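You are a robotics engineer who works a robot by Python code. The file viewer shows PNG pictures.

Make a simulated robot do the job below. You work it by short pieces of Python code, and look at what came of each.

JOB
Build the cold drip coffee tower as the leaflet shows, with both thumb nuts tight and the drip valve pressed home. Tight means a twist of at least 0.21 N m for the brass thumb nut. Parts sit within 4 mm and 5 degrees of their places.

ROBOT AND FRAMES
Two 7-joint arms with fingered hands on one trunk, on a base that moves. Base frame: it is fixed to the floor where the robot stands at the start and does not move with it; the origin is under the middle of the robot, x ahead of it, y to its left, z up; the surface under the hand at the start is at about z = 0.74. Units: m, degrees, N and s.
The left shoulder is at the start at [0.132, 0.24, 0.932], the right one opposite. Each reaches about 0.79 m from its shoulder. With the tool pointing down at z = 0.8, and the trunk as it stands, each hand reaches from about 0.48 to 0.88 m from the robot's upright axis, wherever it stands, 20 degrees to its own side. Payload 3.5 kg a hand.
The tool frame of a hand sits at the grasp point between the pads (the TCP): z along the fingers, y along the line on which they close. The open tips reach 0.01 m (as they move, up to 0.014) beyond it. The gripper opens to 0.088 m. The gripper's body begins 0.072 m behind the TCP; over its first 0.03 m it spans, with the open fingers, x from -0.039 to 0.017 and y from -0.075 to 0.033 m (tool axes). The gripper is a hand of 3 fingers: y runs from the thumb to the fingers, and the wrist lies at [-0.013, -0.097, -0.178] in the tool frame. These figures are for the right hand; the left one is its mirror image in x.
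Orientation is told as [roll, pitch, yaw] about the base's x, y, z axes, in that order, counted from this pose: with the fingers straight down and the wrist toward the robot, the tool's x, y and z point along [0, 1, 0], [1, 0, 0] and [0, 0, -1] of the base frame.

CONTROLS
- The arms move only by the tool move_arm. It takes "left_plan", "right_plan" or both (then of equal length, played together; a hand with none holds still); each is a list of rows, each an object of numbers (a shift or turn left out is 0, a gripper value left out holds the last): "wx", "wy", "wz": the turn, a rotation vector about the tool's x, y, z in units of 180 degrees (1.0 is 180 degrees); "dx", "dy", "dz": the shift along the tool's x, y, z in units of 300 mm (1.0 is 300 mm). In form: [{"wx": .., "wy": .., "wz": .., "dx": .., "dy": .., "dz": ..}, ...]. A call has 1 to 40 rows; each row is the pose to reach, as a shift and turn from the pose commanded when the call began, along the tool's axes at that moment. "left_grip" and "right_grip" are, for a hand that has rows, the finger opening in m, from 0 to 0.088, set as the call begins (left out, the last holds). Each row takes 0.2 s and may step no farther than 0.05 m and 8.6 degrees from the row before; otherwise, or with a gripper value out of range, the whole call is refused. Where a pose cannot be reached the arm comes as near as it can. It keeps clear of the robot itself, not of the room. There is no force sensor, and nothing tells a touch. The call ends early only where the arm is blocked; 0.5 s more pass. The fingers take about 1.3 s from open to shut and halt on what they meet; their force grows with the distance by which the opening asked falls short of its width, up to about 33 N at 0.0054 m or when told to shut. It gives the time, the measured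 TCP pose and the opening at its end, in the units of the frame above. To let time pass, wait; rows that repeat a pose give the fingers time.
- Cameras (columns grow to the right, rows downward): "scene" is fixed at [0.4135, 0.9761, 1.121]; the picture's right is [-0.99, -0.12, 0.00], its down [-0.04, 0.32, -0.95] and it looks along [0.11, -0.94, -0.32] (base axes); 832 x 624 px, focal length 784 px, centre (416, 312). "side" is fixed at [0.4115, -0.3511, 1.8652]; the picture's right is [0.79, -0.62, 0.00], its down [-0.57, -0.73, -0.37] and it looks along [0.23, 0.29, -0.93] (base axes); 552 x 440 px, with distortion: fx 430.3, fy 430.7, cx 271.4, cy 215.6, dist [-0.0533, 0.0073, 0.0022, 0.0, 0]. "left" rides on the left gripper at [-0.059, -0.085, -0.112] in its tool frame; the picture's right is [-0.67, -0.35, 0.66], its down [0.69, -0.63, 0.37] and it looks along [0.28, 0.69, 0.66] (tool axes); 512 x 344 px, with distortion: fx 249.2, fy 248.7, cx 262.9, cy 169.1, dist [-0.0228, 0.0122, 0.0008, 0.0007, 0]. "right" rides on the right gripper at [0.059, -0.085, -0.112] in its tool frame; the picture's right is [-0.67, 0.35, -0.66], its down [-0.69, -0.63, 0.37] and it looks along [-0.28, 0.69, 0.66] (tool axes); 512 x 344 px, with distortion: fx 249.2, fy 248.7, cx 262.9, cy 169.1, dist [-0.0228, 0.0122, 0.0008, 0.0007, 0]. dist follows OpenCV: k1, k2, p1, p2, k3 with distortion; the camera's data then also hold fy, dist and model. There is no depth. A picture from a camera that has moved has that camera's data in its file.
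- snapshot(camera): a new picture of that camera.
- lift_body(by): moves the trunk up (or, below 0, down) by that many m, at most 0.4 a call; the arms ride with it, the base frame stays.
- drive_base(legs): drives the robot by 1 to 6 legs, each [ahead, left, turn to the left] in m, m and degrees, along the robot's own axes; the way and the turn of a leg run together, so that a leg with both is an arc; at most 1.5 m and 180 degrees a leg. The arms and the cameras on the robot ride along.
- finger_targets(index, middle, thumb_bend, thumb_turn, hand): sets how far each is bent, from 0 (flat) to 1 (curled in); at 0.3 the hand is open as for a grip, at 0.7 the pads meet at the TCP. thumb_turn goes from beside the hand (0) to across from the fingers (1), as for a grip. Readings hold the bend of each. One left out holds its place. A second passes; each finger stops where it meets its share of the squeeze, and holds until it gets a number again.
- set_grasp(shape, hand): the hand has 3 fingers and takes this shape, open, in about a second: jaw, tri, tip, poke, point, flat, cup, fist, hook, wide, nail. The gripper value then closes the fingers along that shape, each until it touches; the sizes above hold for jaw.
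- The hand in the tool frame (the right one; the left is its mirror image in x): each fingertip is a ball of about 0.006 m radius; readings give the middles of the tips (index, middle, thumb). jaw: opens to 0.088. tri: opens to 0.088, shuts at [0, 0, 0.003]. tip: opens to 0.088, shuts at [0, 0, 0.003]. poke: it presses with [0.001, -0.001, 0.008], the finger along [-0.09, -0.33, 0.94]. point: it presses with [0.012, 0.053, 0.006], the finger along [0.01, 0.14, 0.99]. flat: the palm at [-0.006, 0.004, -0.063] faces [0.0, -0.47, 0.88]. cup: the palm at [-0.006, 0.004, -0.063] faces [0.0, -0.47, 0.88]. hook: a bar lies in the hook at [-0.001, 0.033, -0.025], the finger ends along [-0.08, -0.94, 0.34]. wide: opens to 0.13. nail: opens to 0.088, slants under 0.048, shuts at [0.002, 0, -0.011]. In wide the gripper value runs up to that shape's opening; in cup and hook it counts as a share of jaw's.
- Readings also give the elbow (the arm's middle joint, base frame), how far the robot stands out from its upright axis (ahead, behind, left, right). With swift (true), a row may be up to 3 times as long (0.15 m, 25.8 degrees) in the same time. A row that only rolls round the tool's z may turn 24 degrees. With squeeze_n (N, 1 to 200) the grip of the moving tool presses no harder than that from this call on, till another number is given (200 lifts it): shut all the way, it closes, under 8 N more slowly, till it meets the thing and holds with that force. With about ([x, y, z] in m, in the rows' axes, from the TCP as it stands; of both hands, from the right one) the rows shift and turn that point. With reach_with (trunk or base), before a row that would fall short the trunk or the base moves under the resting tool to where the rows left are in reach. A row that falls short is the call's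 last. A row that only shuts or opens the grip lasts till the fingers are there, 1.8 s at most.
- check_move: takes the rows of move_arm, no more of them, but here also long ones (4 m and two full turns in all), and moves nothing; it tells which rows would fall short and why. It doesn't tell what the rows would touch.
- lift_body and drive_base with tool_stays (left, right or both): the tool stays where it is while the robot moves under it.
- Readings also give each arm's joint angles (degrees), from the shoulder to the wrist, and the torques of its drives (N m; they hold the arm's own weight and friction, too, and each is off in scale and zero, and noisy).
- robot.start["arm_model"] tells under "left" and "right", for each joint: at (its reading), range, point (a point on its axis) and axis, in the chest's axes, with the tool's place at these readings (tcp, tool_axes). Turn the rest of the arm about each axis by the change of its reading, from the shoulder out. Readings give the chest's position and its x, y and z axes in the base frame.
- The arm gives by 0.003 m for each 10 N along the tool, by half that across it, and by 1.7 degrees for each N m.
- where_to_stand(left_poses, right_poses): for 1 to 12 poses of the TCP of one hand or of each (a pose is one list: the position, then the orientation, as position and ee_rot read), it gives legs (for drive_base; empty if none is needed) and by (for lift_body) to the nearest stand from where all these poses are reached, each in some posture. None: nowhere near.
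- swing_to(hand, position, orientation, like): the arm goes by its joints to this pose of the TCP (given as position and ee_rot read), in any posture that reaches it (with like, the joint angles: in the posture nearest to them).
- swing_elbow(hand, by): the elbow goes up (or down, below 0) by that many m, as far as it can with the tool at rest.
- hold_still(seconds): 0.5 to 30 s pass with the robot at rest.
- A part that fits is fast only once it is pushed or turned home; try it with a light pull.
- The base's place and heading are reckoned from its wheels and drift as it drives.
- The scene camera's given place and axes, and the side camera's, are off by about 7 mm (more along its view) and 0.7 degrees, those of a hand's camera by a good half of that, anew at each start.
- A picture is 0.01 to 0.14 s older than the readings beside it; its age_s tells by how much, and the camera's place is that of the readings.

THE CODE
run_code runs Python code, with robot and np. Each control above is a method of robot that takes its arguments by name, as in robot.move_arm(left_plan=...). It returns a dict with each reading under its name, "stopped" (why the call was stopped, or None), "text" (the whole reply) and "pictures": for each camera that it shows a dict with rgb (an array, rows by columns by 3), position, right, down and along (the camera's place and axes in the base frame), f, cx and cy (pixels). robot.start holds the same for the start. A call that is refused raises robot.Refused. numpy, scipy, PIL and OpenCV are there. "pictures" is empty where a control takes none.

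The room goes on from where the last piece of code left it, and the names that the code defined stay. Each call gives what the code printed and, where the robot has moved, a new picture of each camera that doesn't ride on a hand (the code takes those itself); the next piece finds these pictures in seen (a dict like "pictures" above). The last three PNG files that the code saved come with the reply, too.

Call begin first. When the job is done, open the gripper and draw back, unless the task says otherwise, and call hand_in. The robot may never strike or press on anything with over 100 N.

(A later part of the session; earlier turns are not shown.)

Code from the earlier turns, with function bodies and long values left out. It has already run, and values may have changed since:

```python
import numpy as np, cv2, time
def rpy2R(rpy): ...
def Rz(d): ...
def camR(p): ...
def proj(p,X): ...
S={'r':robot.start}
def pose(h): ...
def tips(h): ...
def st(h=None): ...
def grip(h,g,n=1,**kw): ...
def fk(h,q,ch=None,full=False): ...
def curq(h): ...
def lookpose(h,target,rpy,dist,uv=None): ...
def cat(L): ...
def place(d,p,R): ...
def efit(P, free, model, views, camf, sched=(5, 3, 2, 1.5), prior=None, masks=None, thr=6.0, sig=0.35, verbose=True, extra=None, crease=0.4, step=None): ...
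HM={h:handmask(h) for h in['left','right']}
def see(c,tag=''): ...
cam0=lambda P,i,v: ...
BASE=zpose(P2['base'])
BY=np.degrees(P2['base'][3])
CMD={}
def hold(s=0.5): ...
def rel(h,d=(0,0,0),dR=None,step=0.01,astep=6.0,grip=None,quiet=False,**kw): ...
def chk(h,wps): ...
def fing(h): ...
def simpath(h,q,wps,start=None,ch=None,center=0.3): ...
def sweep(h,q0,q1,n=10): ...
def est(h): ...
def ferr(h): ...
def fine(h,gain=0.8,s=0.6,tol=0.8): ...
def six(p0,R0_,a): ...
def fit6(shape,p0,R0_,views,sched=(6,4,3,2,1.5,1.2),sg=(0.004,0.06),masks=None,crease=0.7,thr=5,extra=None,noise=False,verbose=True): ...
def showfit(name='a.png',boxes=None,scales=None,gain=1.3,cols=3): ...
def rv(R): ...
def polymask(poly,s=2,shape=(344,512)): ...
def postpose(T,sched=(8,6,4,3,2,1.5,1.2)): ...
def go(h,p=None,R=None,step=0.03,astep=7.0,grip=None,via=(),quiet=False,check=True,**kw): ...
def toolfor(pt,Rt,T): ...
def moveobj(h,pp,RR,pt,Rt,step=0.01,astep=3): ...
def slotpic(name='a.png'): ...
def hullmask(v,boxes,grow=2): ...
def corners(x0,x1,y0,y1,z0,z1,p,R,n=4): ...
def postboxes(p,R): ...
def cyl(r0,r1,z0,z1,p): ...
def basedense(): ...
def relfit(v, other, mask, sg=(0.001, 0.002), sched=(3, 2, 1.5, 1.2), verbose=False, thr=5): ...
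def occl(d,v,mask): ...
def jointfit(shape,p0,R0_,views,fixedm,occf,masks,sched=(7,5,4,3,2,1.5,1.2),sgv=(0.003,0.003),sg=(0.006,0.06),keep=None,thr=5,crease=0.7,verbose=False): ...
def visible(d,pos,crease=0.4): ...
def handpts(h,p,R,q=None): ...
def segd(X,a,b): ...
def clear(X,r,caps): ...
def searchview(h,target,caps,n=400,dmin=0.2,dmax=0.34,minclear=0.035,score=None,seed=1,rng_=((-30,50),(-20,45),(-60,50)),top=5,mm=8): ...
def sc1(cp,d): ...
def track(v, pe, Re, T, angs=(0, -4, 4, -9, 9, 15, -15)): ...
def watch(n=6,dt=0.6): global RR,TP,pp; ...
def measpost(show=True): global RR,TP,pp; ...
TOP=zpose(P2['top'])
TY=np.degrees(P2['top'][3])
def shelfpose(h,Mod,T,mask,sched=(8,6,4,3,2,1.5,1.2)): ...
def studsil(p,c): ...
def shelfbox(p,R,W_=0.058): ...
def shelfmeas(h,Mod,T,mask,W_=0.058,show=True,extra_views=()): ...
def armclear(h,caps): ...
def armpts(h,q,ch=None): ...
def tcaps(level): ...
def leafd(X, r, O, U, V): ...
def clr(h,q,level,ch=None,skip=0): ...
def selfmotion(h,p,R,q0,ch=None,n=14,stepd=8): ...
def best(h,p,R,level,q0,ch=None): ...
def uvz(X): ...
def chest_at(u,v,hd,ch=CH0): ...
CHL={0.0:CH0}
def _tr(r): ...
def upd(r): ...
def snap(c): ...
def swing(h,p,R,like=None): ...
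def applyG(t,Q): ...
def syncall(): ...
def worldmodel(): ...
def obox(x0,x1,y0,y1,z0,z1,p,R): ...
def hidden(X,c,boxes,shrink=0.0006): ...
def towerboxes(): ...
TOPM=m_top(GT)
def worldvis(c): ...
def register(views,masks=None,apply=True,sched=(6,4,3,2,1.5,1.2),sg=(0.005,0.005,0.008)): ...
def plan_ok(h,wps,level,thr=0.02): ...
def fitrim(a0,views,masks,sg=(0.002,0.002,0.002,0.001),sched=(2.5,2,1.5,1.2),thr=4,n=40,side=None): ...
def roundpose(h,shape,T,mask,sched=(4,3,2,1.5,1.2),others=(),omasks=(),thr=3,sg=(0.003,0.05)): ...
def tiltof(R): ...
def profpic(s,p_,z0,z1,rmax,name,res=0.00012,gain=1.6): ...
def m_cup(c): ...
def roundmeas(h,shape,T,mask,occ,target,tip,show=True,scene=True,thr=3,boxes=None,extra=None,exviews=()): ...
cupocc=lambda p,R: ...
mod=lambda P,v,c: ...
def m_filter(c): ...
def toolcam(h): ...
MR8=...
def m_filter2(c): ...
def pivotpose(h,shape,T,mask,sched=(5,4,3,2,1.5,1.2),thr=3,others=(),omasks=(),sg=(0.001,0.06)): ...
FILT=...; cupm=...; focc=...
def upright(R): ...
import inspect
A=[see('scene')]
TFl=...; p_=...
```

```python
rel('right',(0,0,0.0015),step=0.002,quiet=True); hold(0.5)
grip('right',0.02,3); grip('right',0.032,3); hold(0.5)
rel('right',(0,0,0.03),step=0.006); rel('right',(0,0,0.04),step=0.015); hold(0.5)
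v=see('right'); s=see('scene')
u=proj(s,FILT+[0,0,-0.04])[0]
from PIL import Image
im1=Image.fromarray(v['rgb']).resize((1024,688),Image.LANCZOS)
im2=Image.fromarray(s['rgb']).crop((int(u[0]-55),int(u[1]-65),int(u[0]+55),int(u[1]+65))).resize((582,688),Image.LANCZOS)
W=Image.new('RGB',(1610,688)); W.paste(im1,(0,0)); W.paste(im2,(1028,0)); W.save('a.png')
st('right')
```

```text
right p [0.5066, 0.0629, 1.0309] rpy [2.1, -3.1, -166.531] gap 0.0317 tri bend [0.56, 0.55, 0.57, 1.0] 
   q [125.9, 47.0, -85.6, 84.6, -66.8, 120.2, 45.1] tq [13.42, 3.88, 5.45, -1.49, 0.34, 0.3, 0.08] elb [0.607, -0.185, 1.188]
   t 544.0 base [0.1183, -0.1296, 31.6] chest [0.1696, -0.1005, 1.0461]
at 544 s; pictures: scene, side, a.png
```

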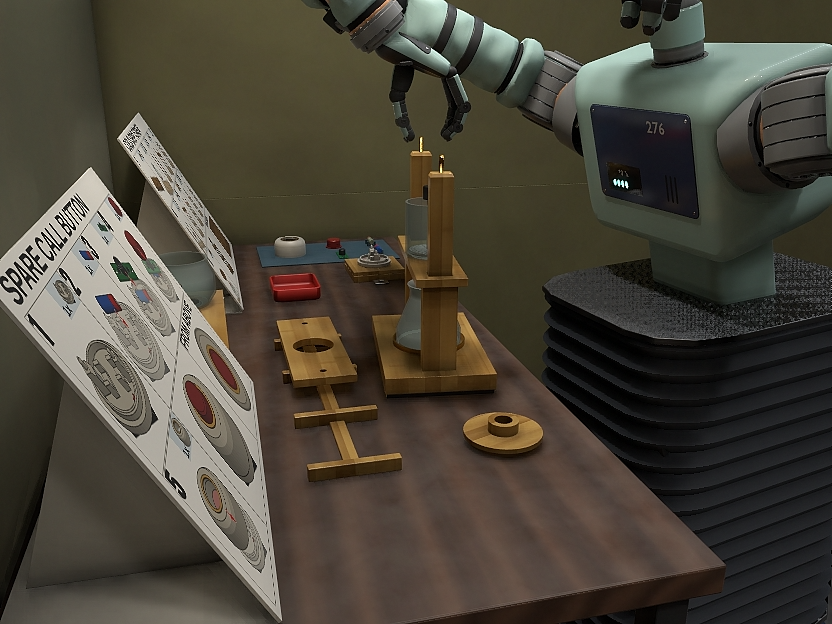

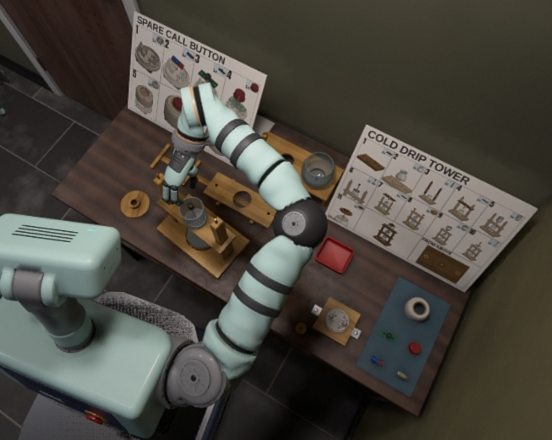

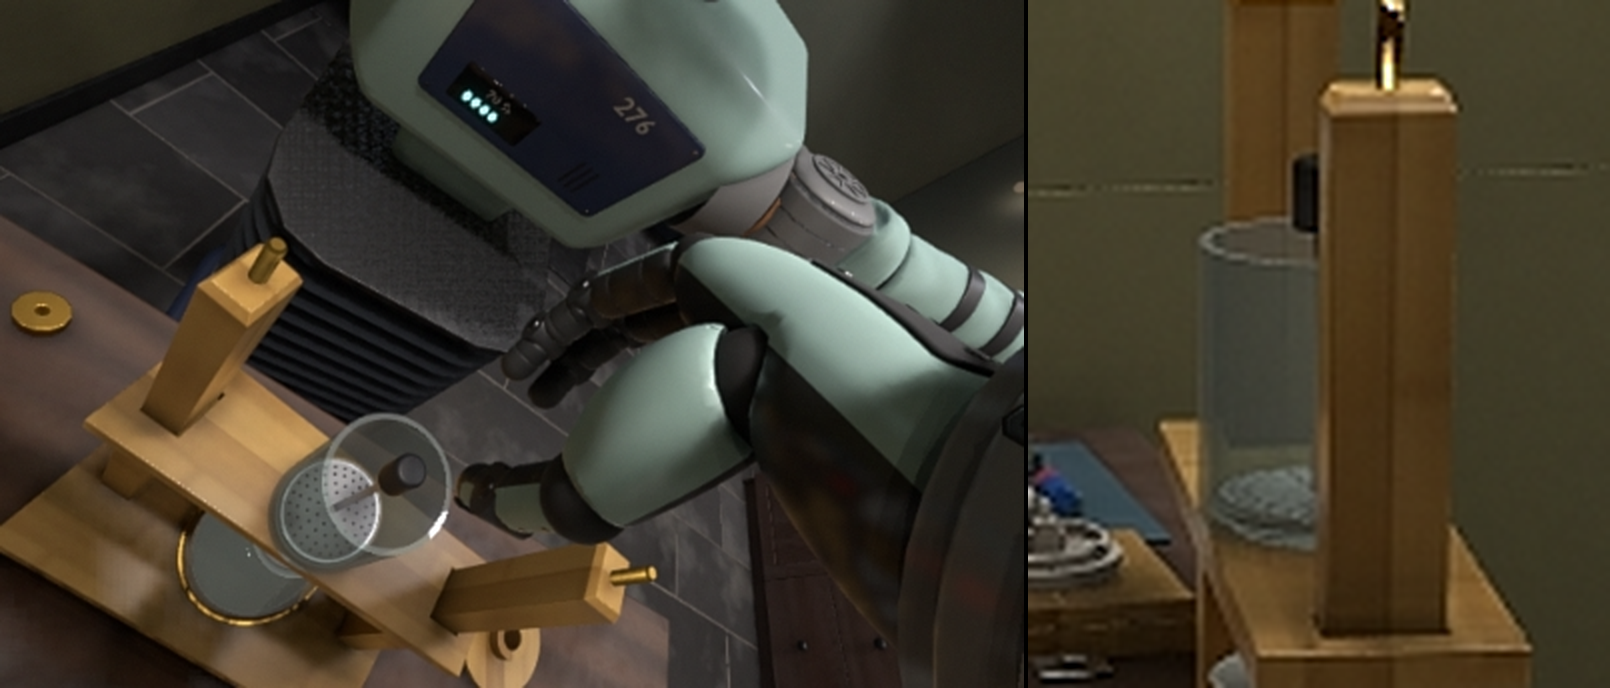

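```python
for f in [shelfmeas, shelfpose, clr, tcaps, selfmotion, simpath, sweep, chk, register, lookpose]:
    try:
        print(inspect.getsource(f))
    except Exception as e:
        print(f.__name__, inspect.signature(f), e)
print(TOP, TY, BASE, BY, TOPM if not isinstance(TOPM,dict) else {k:np.shape(v) for k,v in TOPM.items()})
print(robot.start['arm_model']['right'])
```

```text
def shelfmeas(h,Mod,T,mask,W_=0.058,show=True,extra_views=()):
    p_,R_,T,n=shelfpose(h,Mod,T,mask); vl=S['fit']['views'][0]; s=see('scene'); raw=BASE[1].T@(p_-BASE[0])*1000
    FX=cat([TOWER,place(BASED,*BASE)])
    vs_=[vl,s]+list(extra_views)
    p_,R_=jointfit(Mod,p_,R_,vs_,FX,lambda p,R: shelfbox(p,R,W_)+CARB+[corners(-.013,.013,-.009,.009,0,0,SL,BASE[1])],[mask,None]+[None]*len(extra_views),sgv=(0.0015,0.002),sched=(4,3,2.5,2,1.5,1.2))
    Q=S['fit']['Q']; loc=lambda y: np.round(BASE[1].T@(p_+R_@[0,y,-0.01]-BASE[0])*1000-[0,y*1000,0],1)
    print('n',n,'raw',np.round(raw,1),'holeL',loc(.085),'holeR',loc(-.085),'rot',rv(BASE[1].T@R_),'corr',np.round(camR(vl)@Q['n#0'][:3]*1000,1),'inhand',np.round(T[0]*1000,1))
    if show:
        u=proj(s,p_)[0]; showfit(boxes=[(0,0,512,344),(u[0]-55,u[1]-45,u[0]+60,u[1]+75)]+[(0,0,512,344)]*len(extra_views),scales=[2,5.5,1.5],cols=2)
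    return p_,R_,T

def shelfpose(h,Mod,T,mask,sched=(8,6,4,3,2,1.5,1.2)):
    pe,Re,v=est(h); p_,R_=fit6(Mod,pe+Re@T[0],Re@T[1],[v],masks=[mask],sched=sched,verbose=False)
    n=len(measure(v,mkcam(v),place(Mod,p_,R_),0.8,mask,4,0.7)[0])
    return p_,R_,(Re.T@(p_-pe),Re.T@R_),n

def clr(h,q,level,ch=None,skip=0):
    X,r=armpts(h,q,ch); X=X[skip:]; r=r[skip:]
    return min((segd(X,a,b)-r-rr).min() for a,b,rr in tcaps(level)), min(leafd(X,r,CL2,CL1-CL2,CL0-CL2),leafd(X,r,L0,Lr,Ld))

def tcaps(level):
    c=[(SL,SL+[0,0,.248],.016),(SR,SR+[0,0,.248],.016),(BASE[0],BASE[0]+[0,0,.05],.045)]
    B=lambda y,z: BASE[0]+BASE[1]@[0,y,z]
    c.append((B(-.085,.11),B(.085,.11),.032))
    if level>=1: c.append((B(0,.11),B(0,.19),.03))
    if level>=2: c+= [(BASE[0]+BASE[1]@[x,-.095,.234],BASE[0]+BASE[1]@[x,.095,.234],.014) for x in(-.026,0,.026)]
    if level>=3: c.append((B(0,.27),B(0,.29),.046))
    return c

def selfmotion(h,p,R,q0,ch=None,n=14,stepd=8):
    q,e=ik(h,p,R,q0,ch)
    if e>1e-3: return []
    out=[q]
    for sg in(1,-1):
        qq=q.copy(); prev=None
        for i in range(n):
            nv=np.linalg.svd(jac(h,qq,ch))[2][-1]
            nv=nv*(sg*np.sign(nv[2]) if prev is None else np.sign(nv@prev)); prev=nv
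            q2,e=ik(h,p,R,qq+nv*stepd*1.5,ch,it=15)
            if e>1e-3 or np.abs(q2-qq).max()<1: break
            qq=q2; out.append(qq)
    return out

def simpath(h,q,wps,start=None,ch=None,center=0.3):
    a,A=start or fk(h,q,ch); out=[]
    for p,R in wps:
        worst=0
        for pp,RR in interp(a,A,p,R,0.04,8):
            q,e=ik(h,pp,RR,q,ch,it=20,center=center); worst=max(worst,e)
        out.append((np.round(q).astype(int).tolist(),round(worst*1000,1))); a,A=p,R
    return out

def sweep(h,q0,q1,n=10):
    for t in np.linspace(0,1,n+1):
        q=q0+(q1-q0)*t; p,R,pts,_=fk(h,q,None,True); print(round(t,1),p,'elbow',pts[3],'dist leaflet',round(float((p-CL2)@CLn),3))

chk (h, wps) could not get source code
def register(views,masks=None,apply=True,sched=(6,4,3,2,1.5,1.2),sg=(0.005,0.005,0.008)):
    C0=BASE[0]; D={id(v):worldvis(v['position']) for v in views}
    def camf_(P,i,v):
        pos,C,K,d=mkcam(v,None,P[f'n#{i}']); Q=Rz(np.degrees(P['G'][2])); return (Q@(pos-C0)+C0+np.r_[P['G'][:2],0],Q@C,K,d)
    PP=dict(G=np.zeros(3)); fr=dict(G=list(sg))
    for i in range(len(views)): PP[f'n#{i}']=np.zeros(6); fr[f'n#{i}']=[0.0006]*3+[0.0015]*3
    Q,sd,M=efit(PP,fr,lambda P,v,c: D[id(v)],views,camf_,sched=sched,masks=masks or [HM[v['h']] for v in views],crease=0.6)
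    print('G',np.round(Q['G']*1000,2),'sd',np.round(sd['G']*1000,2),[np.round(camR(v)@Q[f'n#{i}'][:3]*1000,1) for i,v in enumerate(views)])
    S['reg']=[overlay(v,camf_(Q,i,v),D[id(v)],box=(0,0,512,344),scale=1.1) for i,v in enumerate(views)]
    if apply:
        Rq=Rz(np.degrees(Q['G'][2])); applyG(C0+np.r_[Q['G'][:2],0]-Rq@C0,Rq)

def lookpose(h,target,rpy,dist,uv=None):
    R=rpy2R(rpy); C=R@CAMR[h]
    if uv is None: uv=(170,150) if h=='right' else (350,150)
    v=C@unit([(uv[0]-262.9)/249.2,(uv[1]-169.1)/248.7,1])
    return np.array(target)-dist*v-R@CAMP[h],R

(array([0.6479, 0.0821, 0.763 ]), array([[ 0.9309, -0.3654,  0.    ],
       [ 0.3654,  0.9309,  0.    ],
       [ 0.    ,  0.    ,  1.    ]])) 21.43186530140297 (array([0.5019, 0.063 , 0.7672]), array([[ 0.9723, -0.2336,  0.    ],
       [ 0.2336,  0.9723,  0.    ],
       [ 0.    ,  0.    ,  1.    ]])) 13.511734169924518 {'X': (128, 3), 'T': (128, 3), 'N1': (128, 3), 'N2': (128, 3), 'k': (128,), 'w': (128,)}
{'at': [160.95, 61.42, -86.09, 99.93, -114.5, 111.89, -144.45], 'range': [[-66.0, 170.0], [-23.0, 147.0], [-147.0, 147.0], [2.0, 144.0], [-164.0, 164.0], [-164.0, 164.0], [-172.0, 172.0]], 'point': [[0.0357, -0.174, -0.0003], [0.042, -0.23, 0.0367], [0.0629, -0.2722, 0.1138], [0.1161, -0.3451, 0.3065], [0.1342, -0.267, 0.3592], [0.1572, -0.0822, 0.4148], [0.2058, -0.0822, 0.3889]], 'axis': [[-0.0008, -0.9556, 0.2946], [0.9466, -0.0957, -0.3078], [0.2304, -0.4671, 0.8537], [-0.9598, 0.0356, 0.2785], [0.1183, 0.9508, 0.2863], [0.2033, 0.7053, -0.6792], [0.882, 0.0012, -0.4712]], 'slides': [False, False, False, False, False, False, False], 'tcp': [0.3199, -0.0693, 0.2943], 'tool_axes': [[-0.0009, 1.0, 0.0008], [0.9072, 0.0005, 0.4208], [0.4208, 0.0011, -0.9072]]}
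at 544 s; pictures: none, as the robot has not moved
```

```python
q0=curq('right'); print(q0, CHL.keys())
PLC=BASE[0]+[0,0,0.239]; print(PLC)
for name,dy in [('fingers in hole',90),('thumb in hole',-90),('centre 180',180)]:
    off=np.array([0,-0.0655,0]) if dy!=180 else np.zeros(3)
    for lf in CHL:
        ch=chest_at(0.06,-0.165,31.6,CHL[lf])
        o=[]
        for (P,Rm),yw,dz in [(TOP,TY,0),(TOP,TY,0.29),((PLC,BASE[1]),BY,0.04),((PLC,BASE[1]),BY,0)]:
            q=q0.copy()
            if dy==90: q[6]=120
            if dy==-90: q[6]=-30
            o.append(best('right',P+Rm@off+[0,0,dz],rpy2R([0,0,yw+dy]),1,q,ch))
        print(name,lf)
        for x in o: print('    ',x)
```

```text
[125.9  47.  -85.6  84.6 -66.8 120.2  45.1] dict_keys([0.0, 0.1, 0.2, 0.3])
[0.5019 0.063  1.0062]
fingers in hole 0.0
     (array([0.085, 0.096]), [61, 37, -2, 107, -154, 132, 101], array([ 0.61, -0.26,  0.75]))
     (array([0.131, 0.206]), [109, 51, -13, 82, -146, 154, 99], array([ 0.67, -0.21,  0.99]))
     (array([0.015, 0.204]), [109, 49, -9, 115, -130, 145, 148], array([ 0.67, -0.2 ,  0.98]))
     (array([-0.001,  0.313]), [167, 86, -101, 124, -62, 69, 157], array([ 0.58, -0.37,  1.13]))
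fingers in hole 0.1
     (array([0.085, 0.096]), [47, 23, -3, 86, -161, 119, 86], array([ 0.53, -0.25,  0.84]))
     (array([0.131, 0.219]), [80, 37, -4, 84, -161, 151, 89], array([ 0.62, -0.22,  1.01]))
     (array([0.016, 0.333]), [121, 82, -79, 125, -77, 64, 160], array([ 0.58, -0.38,  1.2 ]))
     (array([-0.001,  0.313]), [163, 71, -139, 127, -40, 31, 140], array([ 0.52, -0.35,  1.31]))
fingers in hole 0.2
     (array([0.085, 0.096]), [44, 13, 0, 57, -161, 100, 73], array([ 0.49, -0.23,  0.95]))
     (array([0.131, 0.219]), [63, 29, -5, 79, -161, 136, 86], array([ 0.56, -0.24,  1.06]))
     (array([0.016, 0.333]), [103, 74, -89, 123, -86, 48, 162], array([ 0.57, -0.37,  1.28]))
     (array([-0.001,  0.313]), [129, 63, -130, 123, -54, 17, 149], array([ 0.54, -0.32,  1.36]))
fingers in hole 0.3
     None
     (array([0.131, 0.219]), [110, 39, -144, 69, 5, 53, 66], array([ 0.55, -0.23,  1.39]))
     (array([0.016, 0.333]), [33, 24, -16, 114, -161, 119, 117], array([ 0.47, -0.31,  1.06]))
     (array([-0.001,  0.313]), [85, 61, -99, 113, -98, 30, 167], array([ 0.57, -0.35,  1.32]))
thumb in hole 0.0
     (array([0.05 , 0.064]), [115, 49, -85, 97, -160, 161, -79], array([ 0.67, -0.17,  0.98]))
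     None
     None
     None
thumb in hole 0.1
     (array([0.03 , 0.064]), [93, 34, -88, 75, -154, 136, -70], array([ 0.61, -0.17,  1.03]))
     (array([0.135, 0.214]), [133, 42, -103, 73, -145, 161, -104], array([ 0.57, -0.17,  1.24]))
     (array([0.012, 0.321]), [136, 44, -92, 100, -123, 161, -64], array([ 0.56, -0.18,  1.26]))
     (array([-0.001,  0.301]), [128, 43, -89, 103, -123, 156, -55], array([ 0.58, -0.18,  1.22]))
thumb in hole 0.2
     (array([-0.022,  0.064]), [91, 5, -144, 36, -83, 90, -64], array([ 0.5 , -0.09,  1.11]))
     (array([0.135, 0.214]), [105, 35, -88, 66, -161, 158, -101], array([ 0.56, -0.17,  1.25]))
     (array([0.011, 0.321]), [149, 17, -142, 96, -58, 92, -50], array([ 0.41, -0.11,  1.41]))
     (array([-0.001,  0.301]), [133, 26, -126, 97, -80, 101, -37], array([ 0.48, -0.13,  1.36]))
thumb in hole 0.3
     None
     (array([0.135, 0.214]), [88, 24, -84, 53, -161, 143, -92], array([ 0.53, -0.16,  1.28]))
     (array([0.012, 0.321]), [130, 7, -144, 88, -56, 81, -43], array([ 0.41, -0.08,  1.44]))
     (array([-0.001,  0.301]), [113, 18, -126, 86, -87, 95, -33], array([ 0.49, -0.12,  1.38]))
centre 180 0.0
     (array([0.033, 0.045]), [98, 37, -53, 67, -142, 161, -1], array([ 0.66, -0.14,  0.9 ]))
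     None
     (array([0.056, 0.24 ]), [125, 38, -41, 79, -110, 161, 47], array([ 0.63, -0.12,  1.04]))
     (array([0.024, 0.272]), [141, 51, -79, 86, -67, 125, 51], array([ 0.62, -0.18,  1.11]))
centre 180 0.1
     (array([-0.001,  0.045]), [91, 14, -71, 20, -130, 140, -19], array([ 0.55, -0.08,  1.  ]))
     None
     (array([0.056, 0.291]), [155, 32, -140, 82, -26, 110, 13], array([ 0.48, -0.15,  1.31]))
     (array([0.024, 0.272]), [121, 45, -87, 86, -68, 112, 45], array([ 0.6 , -0.19,  1.19]))
centre 180 0.2
     None
     None
     (array([0.056, 0.291]), [108, 37, -93, 77, -69, 109, 37], array([ 0.56, -0.18,  1.27]))
     (array([0.024, 0.272]), [104, 36, -94, 77, -70, 104, 38], array([ 0.57, -0.18,  1.25]))
centre 180 0.3
     None
     None
     (array([0.056, 0.291]), [95, 28, -99, 65, -71, 103, 31], array([ 0.54, -0.17,  1.31]))
     (array([0.024, 0.272]), [110, 13, -142, 62, -22, 90, 10], array([ 0.48, -0.1 ,  1.36]))
at 544 s; pictures: none, as the robot has not moved
```

```python
Rg=rpy2R([0,0,TY+90]); pg=TOP[0]+TOP[1]@[0,-0.0649,0]
pc,Rc=CMD['right']
wps=[(pc+[0,0,0.04],Rc),(np.array([0.60,0.03,1.07]),rpy2R([0,0,-205])),(pg+[0,0,0.28],Rg),(pg+[0,0,0.15],Rg),(pg+[0,0,0.06],Rg),(pg,Rg)]
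for x in simpath('right',curq('right'),wps): print(x, np.round(clr('right',np.array(x[0],float),1),3), np.round(fk('right',np.array(x[0],float),None,True)[2][3],2))
plan_ok('right',wps,1)
print(chk('right',wps))
```

```text
([130, 46, -86, 79, -68, 128, 41], np.float64(0.0)) [0.079 0.299] [ 0.59 -0.18  1.2 ]
([124, 63, -82, 83, -66, 109, 73], np.float64(0.0)) [0.065 0.276] [ 0.62 -0.27  1.19]
([117, 74, -80, 90, -71, 82, 118], np.float64(0.0)) [0.127 0.212] [ 0.62 -0.33  1.16]
([102, 74, -81, 98, -73, 64, 121], np.float64(0.0)) [0.103 0.152] [ 0.63 -0.34  1.11]
([93, 71, -83, 98, -74, 54, 120], np.float64(0.0)) [0.092 0.118] [ 0.64 -0.33  1.07]
([86, 67, -84, 95, -75, 48, 119], np.float64(0.0)) [0.085 0.097] [ 0.64 -0.32  1.04]
  planned clearance tower/leaflets [0.059 0.096] [ 94.  67. -95.  95. -66.  42. 116.]
every row is in reach
right fingertips at the last pose, as now bent (base frame): [[0.655, 0.035, 0.761], [0.669, 0.04, 0.761], [0.678, -0.004, 0.762]]
at 544 s; pictures: scene, side
```

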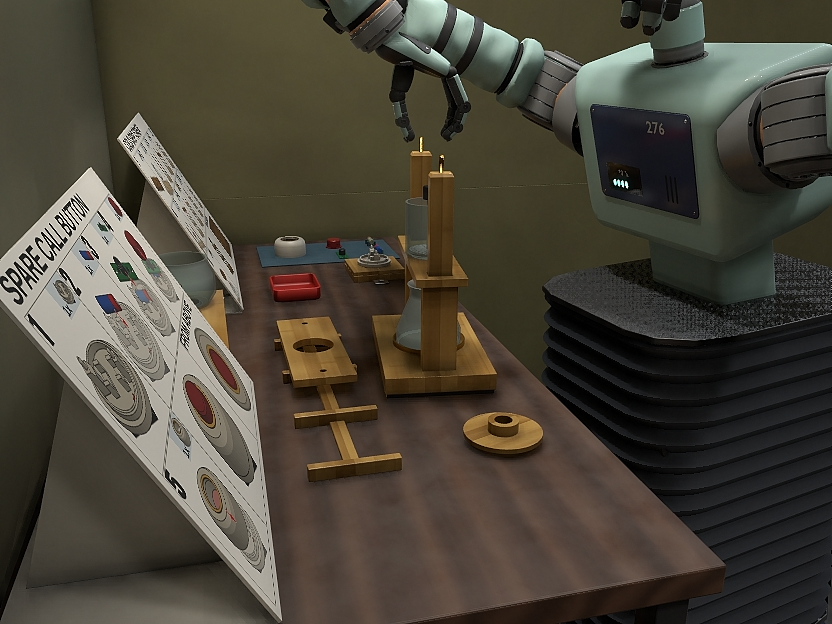

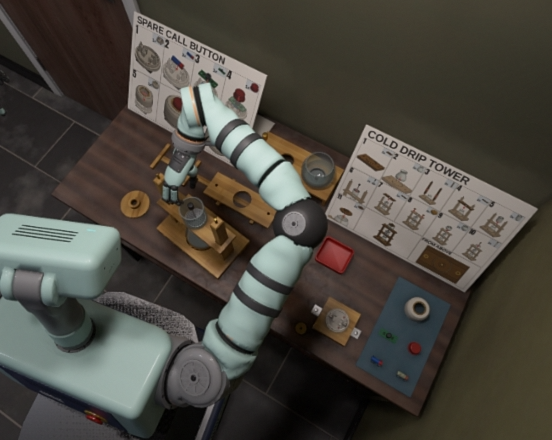

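```python
go('right',*wps[2],via=wps[:2],grip=0.088,squeeze_n=8)
st('right'); print(clr('right',curq('right'),1))
go('right',*wps[3]); hold(0.5); v1=see('right')
go('right',*wps[4]); fine('right'); pe,Re,v2=est('right')
st('right'); print(clr('right',curq('right'),1), tips('right'))
p1,R1=fit6(TOPM,TOP[0],TOP[1],[v1,v2],masks=[HM['right']]*2,sched=(6,4,3,2,1.5,1.2))
print((p1-TOP[0])*1000, rv(TOP[1].T@R1))
showfit(boxes=[(0,0,512,344)]*2,scales=[1.8,1.8],cols=2)
```

```text
right p [0.6723, 0.0205, 1.0431] rpy [0.1, -0.3, 111.269] gap 0.0816 tri bend [0.31, 0.3, 0.33, 0.97] 
   q [123.3, 75.6, -88.2, 91.2, -65.7, 78.9, 116.7] tq [11.61, 1.98, 6.18, -1.36, 0.29, -0.08, 0.14] elb [0.612, -0.332, 1.183]
   t 547.5 base [0.1182, -0.1296, 31.6] chest [0.1693, -0.1022, 1.0459]
(np.float64(0.12392127429751267), np.float64(0.22060416384200382))
  fine [ 2.3 -2.1  0.2] [ 0.36  0.14 -0.17] -> [-0.8 -0.  -0.1] [-0.11 -0.27 -0.13]
right p [0.6715, 0.0206, 0.8241] rpy [-0.3, 0.2, 111.269] gap 0.0816 tri bend [0.31, 0.3, 0.33, 0.97] 
   q [102.7, 71.9, -96.1, 99.8, -65.6, 47.3, 118.9] tq [12.57, 4.38, 5.81, -0.57, 0.22, -0.04, 0.07] elb [0.636, -0.324, 1.1]
   t 556.5 base [0.1182, -0.1296, 31.6] chest [0.1701, -0.1008, 1.0431]
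(np.float64(0.08783216396762983), np.float64(0.12088742398932954)) [[ 0.6468  0.0638  0.8217]
 [ 0.6603  0.0687  0.8202]
 [ 0.6892 -0.0255  0.8234]]
n 155 med|r| 0.192 inl 0.86
[ 0.9325  2.034  -3.0779] [ 1.01 -0.53  0.42]
at 558 s; pictures: scene, side, a.png
```

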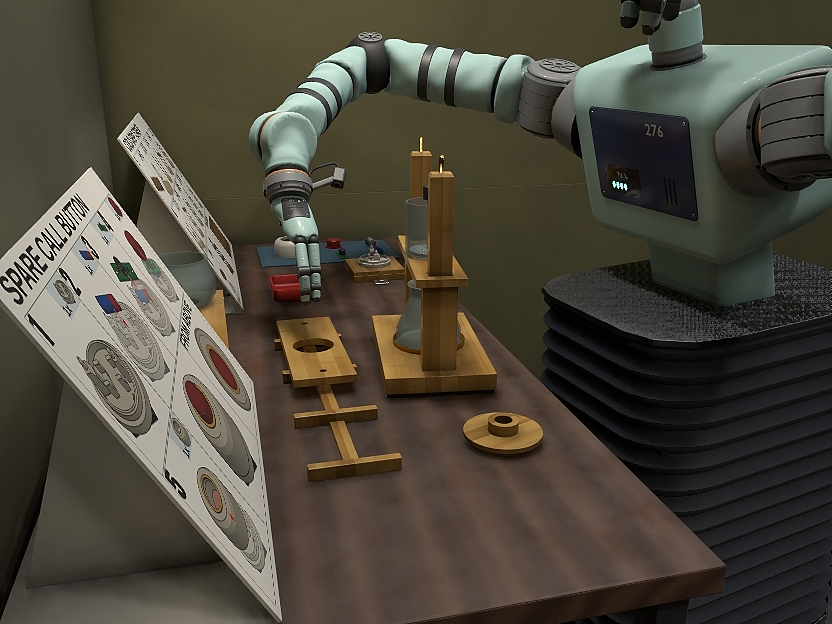

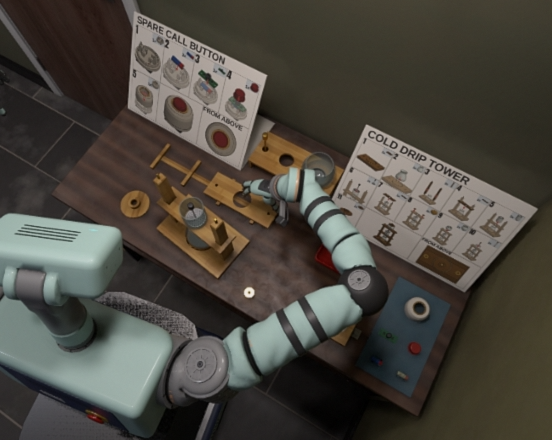

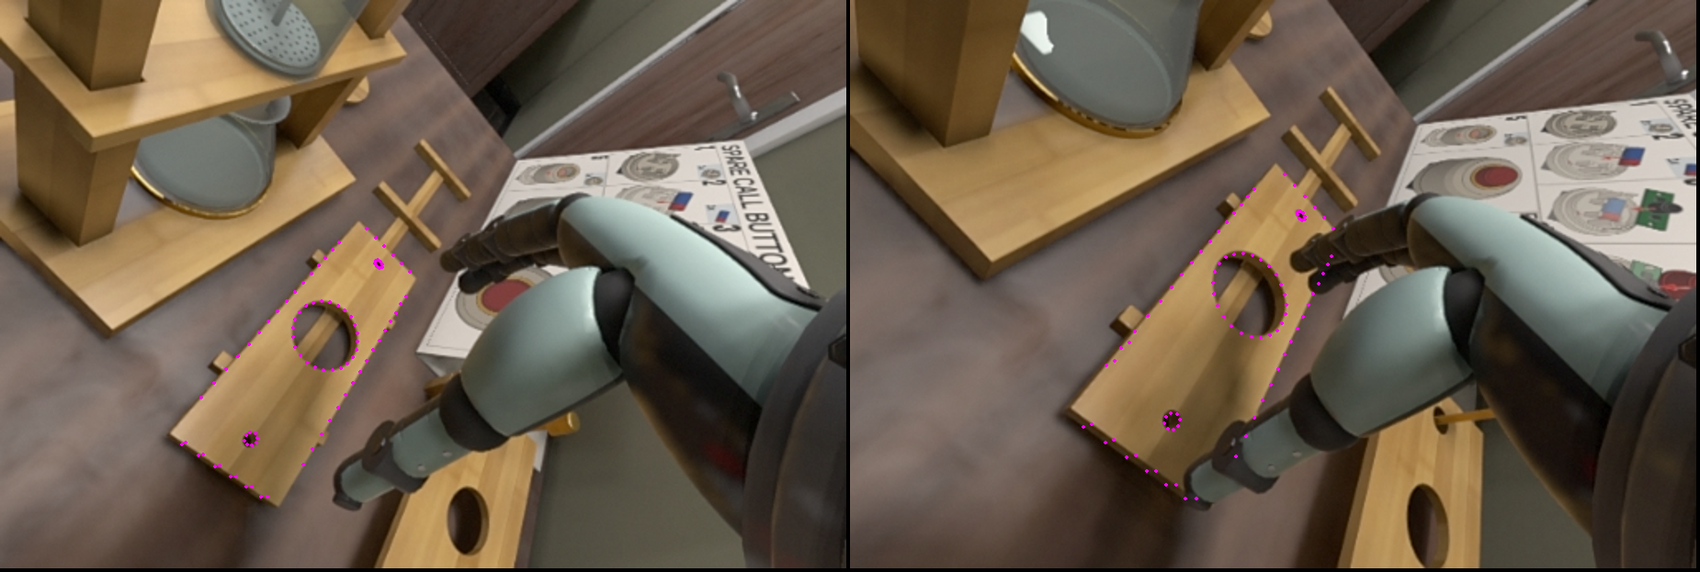

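```python
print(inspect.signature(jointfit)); 
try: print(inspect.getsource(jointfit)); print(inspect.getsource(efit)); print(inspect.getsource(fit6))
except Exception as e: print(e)
X=TOPM['X']; print(np.round(X[::6]*1000,1))
register([v1,v2],apply=False)
```

```text
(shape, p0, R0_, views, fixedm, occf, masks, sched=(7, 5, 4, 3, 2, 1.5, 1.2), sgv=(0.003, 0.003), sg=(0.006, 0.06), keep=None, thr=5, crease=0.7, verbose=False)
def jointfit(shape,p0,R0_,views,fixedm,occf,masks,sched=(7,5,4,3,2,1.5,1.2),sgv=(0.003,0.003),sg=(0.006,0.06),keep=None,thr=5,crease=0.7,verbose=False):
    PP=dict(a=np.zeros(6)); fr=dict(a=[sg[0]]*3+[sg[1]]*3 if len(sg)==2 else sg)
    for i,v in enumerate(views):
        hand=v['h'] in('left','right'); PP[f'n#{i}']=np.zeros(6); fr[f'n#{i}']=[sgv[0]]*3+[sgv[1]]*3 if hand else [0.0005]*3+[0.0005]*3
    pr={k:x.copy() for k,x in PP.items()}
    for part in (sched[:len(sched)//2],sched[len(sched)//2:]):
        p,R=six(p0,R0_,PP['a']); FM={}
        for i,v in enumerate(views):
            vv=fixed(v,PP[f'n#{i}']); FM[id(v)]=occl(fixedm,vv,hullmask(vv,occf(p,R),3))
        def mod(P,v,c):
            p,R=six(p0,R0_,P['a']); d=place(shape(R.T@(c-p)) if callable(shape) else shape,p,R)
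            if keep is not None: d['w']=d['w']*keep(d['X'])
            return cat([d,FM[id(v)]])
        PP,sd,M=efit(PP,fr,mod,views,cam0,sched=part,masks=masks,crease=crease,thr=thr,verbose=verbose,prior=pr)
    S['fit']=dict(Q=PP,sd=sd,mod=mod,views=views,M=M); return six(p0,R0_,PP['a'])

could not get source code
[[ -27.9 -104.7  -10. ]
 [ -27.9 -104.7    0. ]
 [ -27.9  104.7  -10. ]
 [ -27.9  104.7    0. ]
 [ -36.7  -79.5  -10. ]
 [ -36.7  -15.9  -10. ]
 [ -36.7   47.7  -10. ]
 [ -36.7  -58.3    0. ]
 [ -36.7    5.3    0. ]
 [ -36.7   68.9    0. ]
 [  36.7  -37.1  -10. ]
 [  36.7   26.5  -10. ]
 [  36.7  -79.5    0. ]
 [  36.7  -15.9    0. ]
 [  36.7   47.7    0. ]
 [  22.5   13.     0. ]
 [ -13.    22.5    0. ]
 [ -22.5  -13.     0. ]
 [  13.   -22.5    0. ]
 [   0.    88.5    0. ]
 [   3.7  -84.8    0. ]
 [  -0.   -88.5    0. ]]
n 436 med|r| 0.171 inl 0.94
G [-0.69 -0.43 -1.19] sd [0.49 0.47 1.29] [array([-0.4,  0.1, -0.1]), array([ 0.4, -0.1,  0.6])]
at 558 s; pictures: none, as the robot has not moved
```

```python
def scl(M,sx,sy):
    d={k:np.array(x).copy() for k,x in M.items()}; X=d['X']
    outer_x=np.abs(X[:,0])>0.036; outer_y=np.abs(X[:,1])>0.104
    X[outer_x,0]+=np.sign(X[outer_x,0])*sx; X[outer_y,1]+=np.sign(X[outer_y,1])*sy
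    return d
s=see('scene')
vs_=[v1,v2,s]
PP=dict(a=np.zeros(6),s=np.zeros(2)); fr=dict(a=[0.004]*3+[0.01,0.01,0.03],s=[0.004,0.004])
for i,x in enumerate(vs_):
    PP[f'n#{i}']=np.zeros(6); fr[f'n#{i}']=[0.0007]*3+[0.0015]*3 if i<2 else [0.0004]*6
D={id(x):worldvis(x['position']) for x in vs_}
def mod(P,x,c):
    p,R=six(TOP[0],TOP[1],P['a']); return cat([place(scl(TOPM,*P['s']),p,R),D[id(x)]])
Q,sd,M=efit(PP,fr,mod,vs_,cam0,sched=(5,4,3,2,1.5,1.2),masks=[HM['right']]*2+[None],crease=0.6); S['fit']=dict(Q=Q,sd=sd,mod=mod,views=vs_)
p1,R1=six(TOP[0],TOP[1],Q['a']); print((p1-TOP[0])*1000, rv(TOP[1].T@R1),Q['s']*1000,sd['a']*1000,sd['s']*1000,[np.round(camR(x)@Q[f'n#{i}'][:3]*1000,1) for i,x in enumerate(vs_)])
showfit(boxes=[(60,100,300,330),(100,80,330,320),(265,305,375,400)],scales=[3,3,5],cols=3)
```

```text
n 985 med|r| 0.182 inl 0.91
[-0.0784 -0.0506  0.0839] [-0.   -0.14  0.18] [-0.4388  0.0974] [0.121  0.1628 0.164  2.761  5.5308 1.9209] [0.141  0.1942] [array([-1. , -0.4, -0.2]), array([-0.2, -0.6,  0.7]), array([-0.2,  0.1,  0.1])]
at 560 s; pictures: a.png
```

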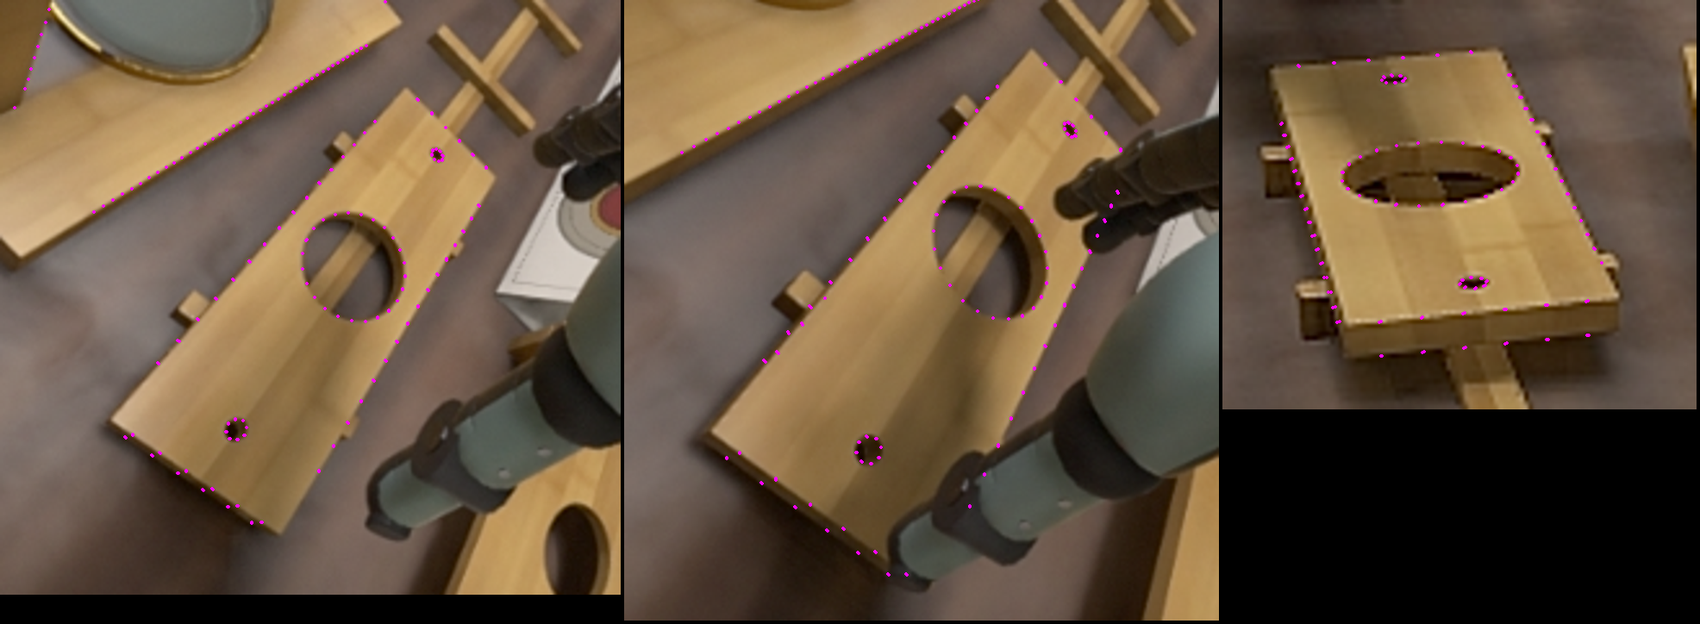

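```python
TOPM=scl(TOPM,*Q['s']); TOP=(np.array([0.6478,0.0821,0.763]),Rz(TY+0.15)); TY=TY+0.15
Rg=rpy2R([0,0,TY+90]); pg=TOP[0]+TOP[1]@[0,-0.0649,0]
go('right',pg+[0,0,0.016],Rg,step=0.01); fine('right')
def topcheck(show=True):
    pe,Re,v=est('right'); s=see('scene')
    p_,R_=fit6(TOPM,TOP[0],TOP[1],[v],masks=[HM['right']],sched=(4,3,2,1.5,1.2),sg=[0.003]*3+[0.005,0.005,0.01],verbose=False)
    p,R=pose('right'); T=(tips('right')-p)@R@Re.T+pe
    print('shelf seen',np.round((p_-TOP[0])*1000,1)); print('tips in shelf',np.round((T-p_)@R_*1000,1))
    if show:
        im1=Image.fromarray(v['rgb']).resize((1024,688),Image.LANCZOS); u=proj(s,pe)[0]
        im2=Image.fromarray(s['rgb']).crop((int(u[0]-45),int(u[1]-45),int(u[0]+55),int(u[1]+55))).resize((688,688),Image.LANCZOS)
        W=Image.new('RGB',(1716,688)); W.paste(im1,(0,0)); W.paste(im2,(1028,0)); W.save('a.png')
    return p_,R_
topcheck()
```

```text
fine [-0.7 -1.1 -0.2] [-0.14 -0.38 -0.32] -> [-1.   1.3  1.8] [-0.22  0.2   0.2 ]
shelf seen [0.7 0.1 0.5]
tips in shelf [[  -8.6  -14.1   15. ]
 [   5.8  -14.3   13.3]
 [  -0.6 -112.7   16.4]]
at 570 s; pictures: scene, side, a.png
```

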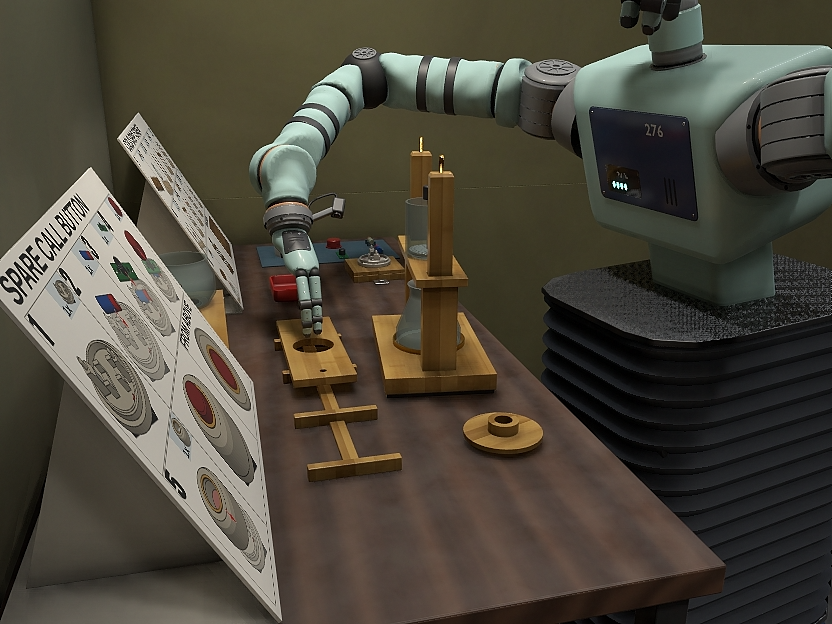

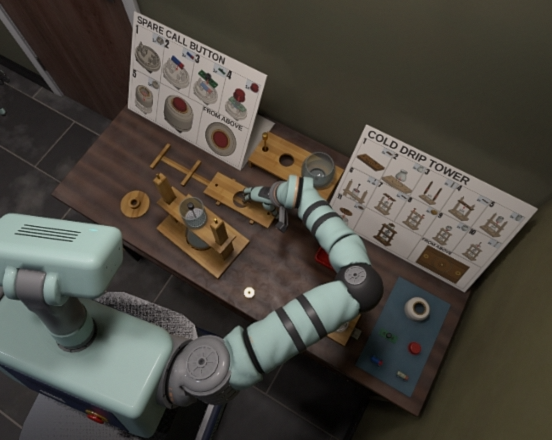

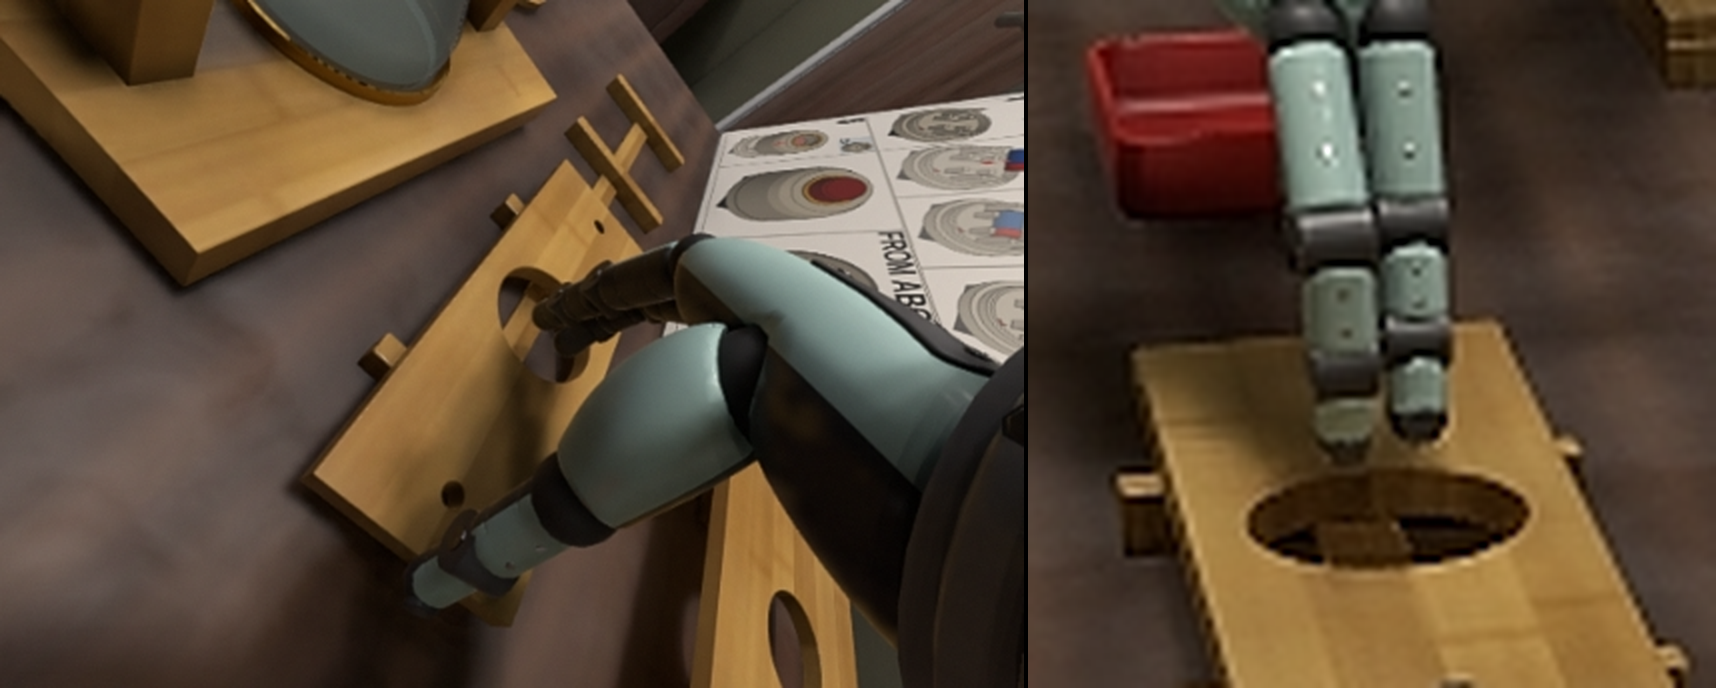

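```python
rel('right',TOP[1]@[0.0012,-0.002,-0.005],step=0.004); hold(0.5); topcheck(False)
rel('right',[0,0,-0.007],step=0.003); hold(0.5); topcheck(False)
rel('right',[0,0,-0.007],step=0.003); hold(0.5); topcheck(); st('right'); print(CMD['right'][0])
```

```text
shelf seen [2.5 0.9 0.2]
tips in shelf [[  -8.9  -16.3    9.5]
 [   5.5  -16.6    7.8]
 [  -1.5 -114.9   11.3]]
shelf seen [ 1.3  0.5 -1.2]
tips in shelf [[  -7.7  -15.4    3.2]
 [   6.7  -15.7    1.5]
 [  -0.3 -114.     4.8]]
shelf seen [1.4 0.2 1.2]
tips in shelf [[  -6.9  -15.7   -3.6]
 [   7.5  -15.9   -5.3]
 [   1.  -114.2   -2.2]]
right p [0.6736, 0.0223, 0.763] rpy [0.3, 0.1, 111.769] gap 0.0816 tri bend [0.31, 0.3, 0.33, 0.97] 
   q [95.2, 67.5, -96.1, 95.6, -64.8, 42.4, 115.1] tq [12.64, 5.02, 5.83, -0.26, 0.2, 0.0, 0.07] elb [0.642, -0.315, 1.067]
   t 581.1 base [0.1182, -0.1296, 31.6] chest [0.1701, -0.1008, 1.0431]
[0.6735 0.0203 0.76  ]
at 583 s; pictures: scene, side, a.png
```

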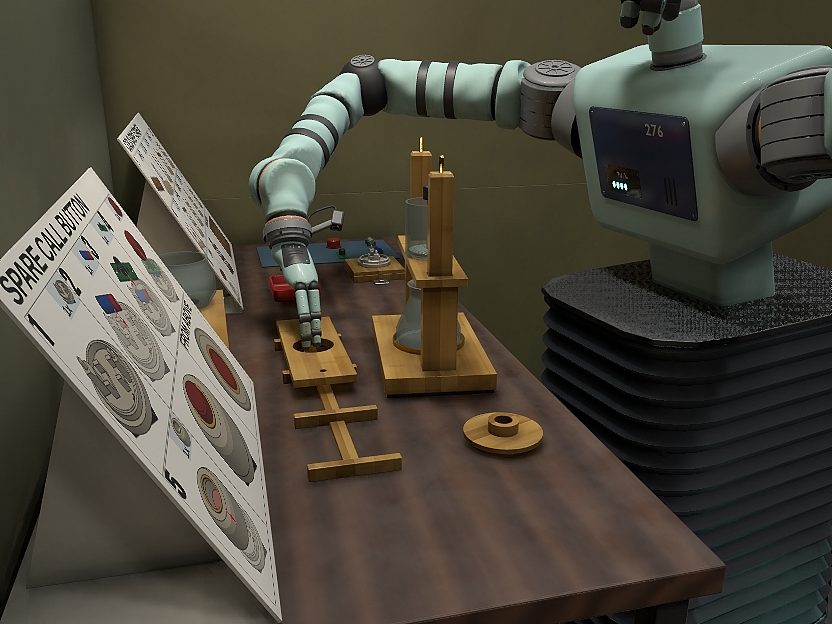

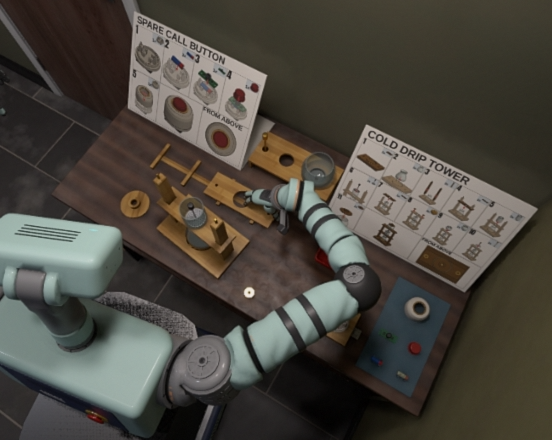

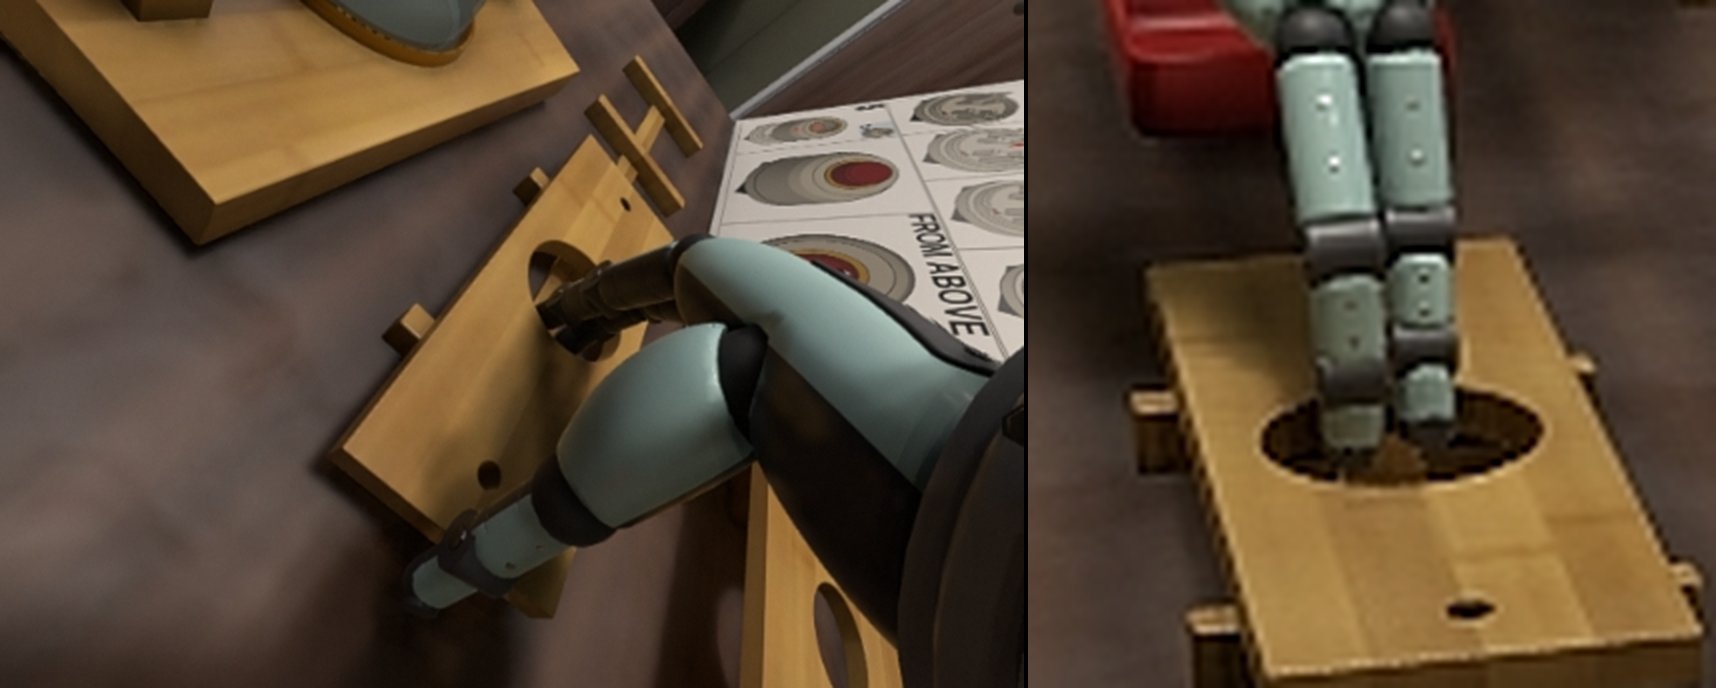

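```python
rel('right',[0,0,-0.001],step=0.003,quiet=True); hold(0.5)
for g in (0.078,0.074,0.0705):
    grip('right',g,3,squeeze_n=10); hold(0.5); print(g,S['r']['right_finger_gap'],fing('right'),pose('right')[0])
topcheck()
```

```text
gap 0.0774 bend [0.35, 0.34, 0.35, 0.98] tips [[0.0068, 0.0438, 0.0032], [-0.0073, 0.0452, 0.003], [0.0, -0.044, 0.0032]]
0.078 0.0774 None [0.6733 0.0214 0.7617]
  gap 0.0743 bend [0.36, 0.35, 0.37, 0.98] tips [[0.0068, 0.0438, 0.0032], [-0.0075, 0.045, 0.0033], [-0.0003, -0.0441, 0.0011]]
0.074 0.0743 None [0.6734 0.0215 0.7615]
  gap 0.0771 bend [0.35, 0.35, 0.36, 0.98] tips [[0.0075, 0.0439, 0.0039], [-0.0063, 0.0443, 0.0032], [-0.0004, -0.044, 0.0026]]
0.0705 0.0771 None [0.6733 0.0215 0.7618]
shelf seen [ 0.4 -0.5  0.2]
tips in shelf [[  -7.1  -21.6   -6.2]
 [   6.7  -21.2   -5.6]
 [   1.3 -109.5   -4.8]]
at 591 s; pictures: scene, side, a.png
```

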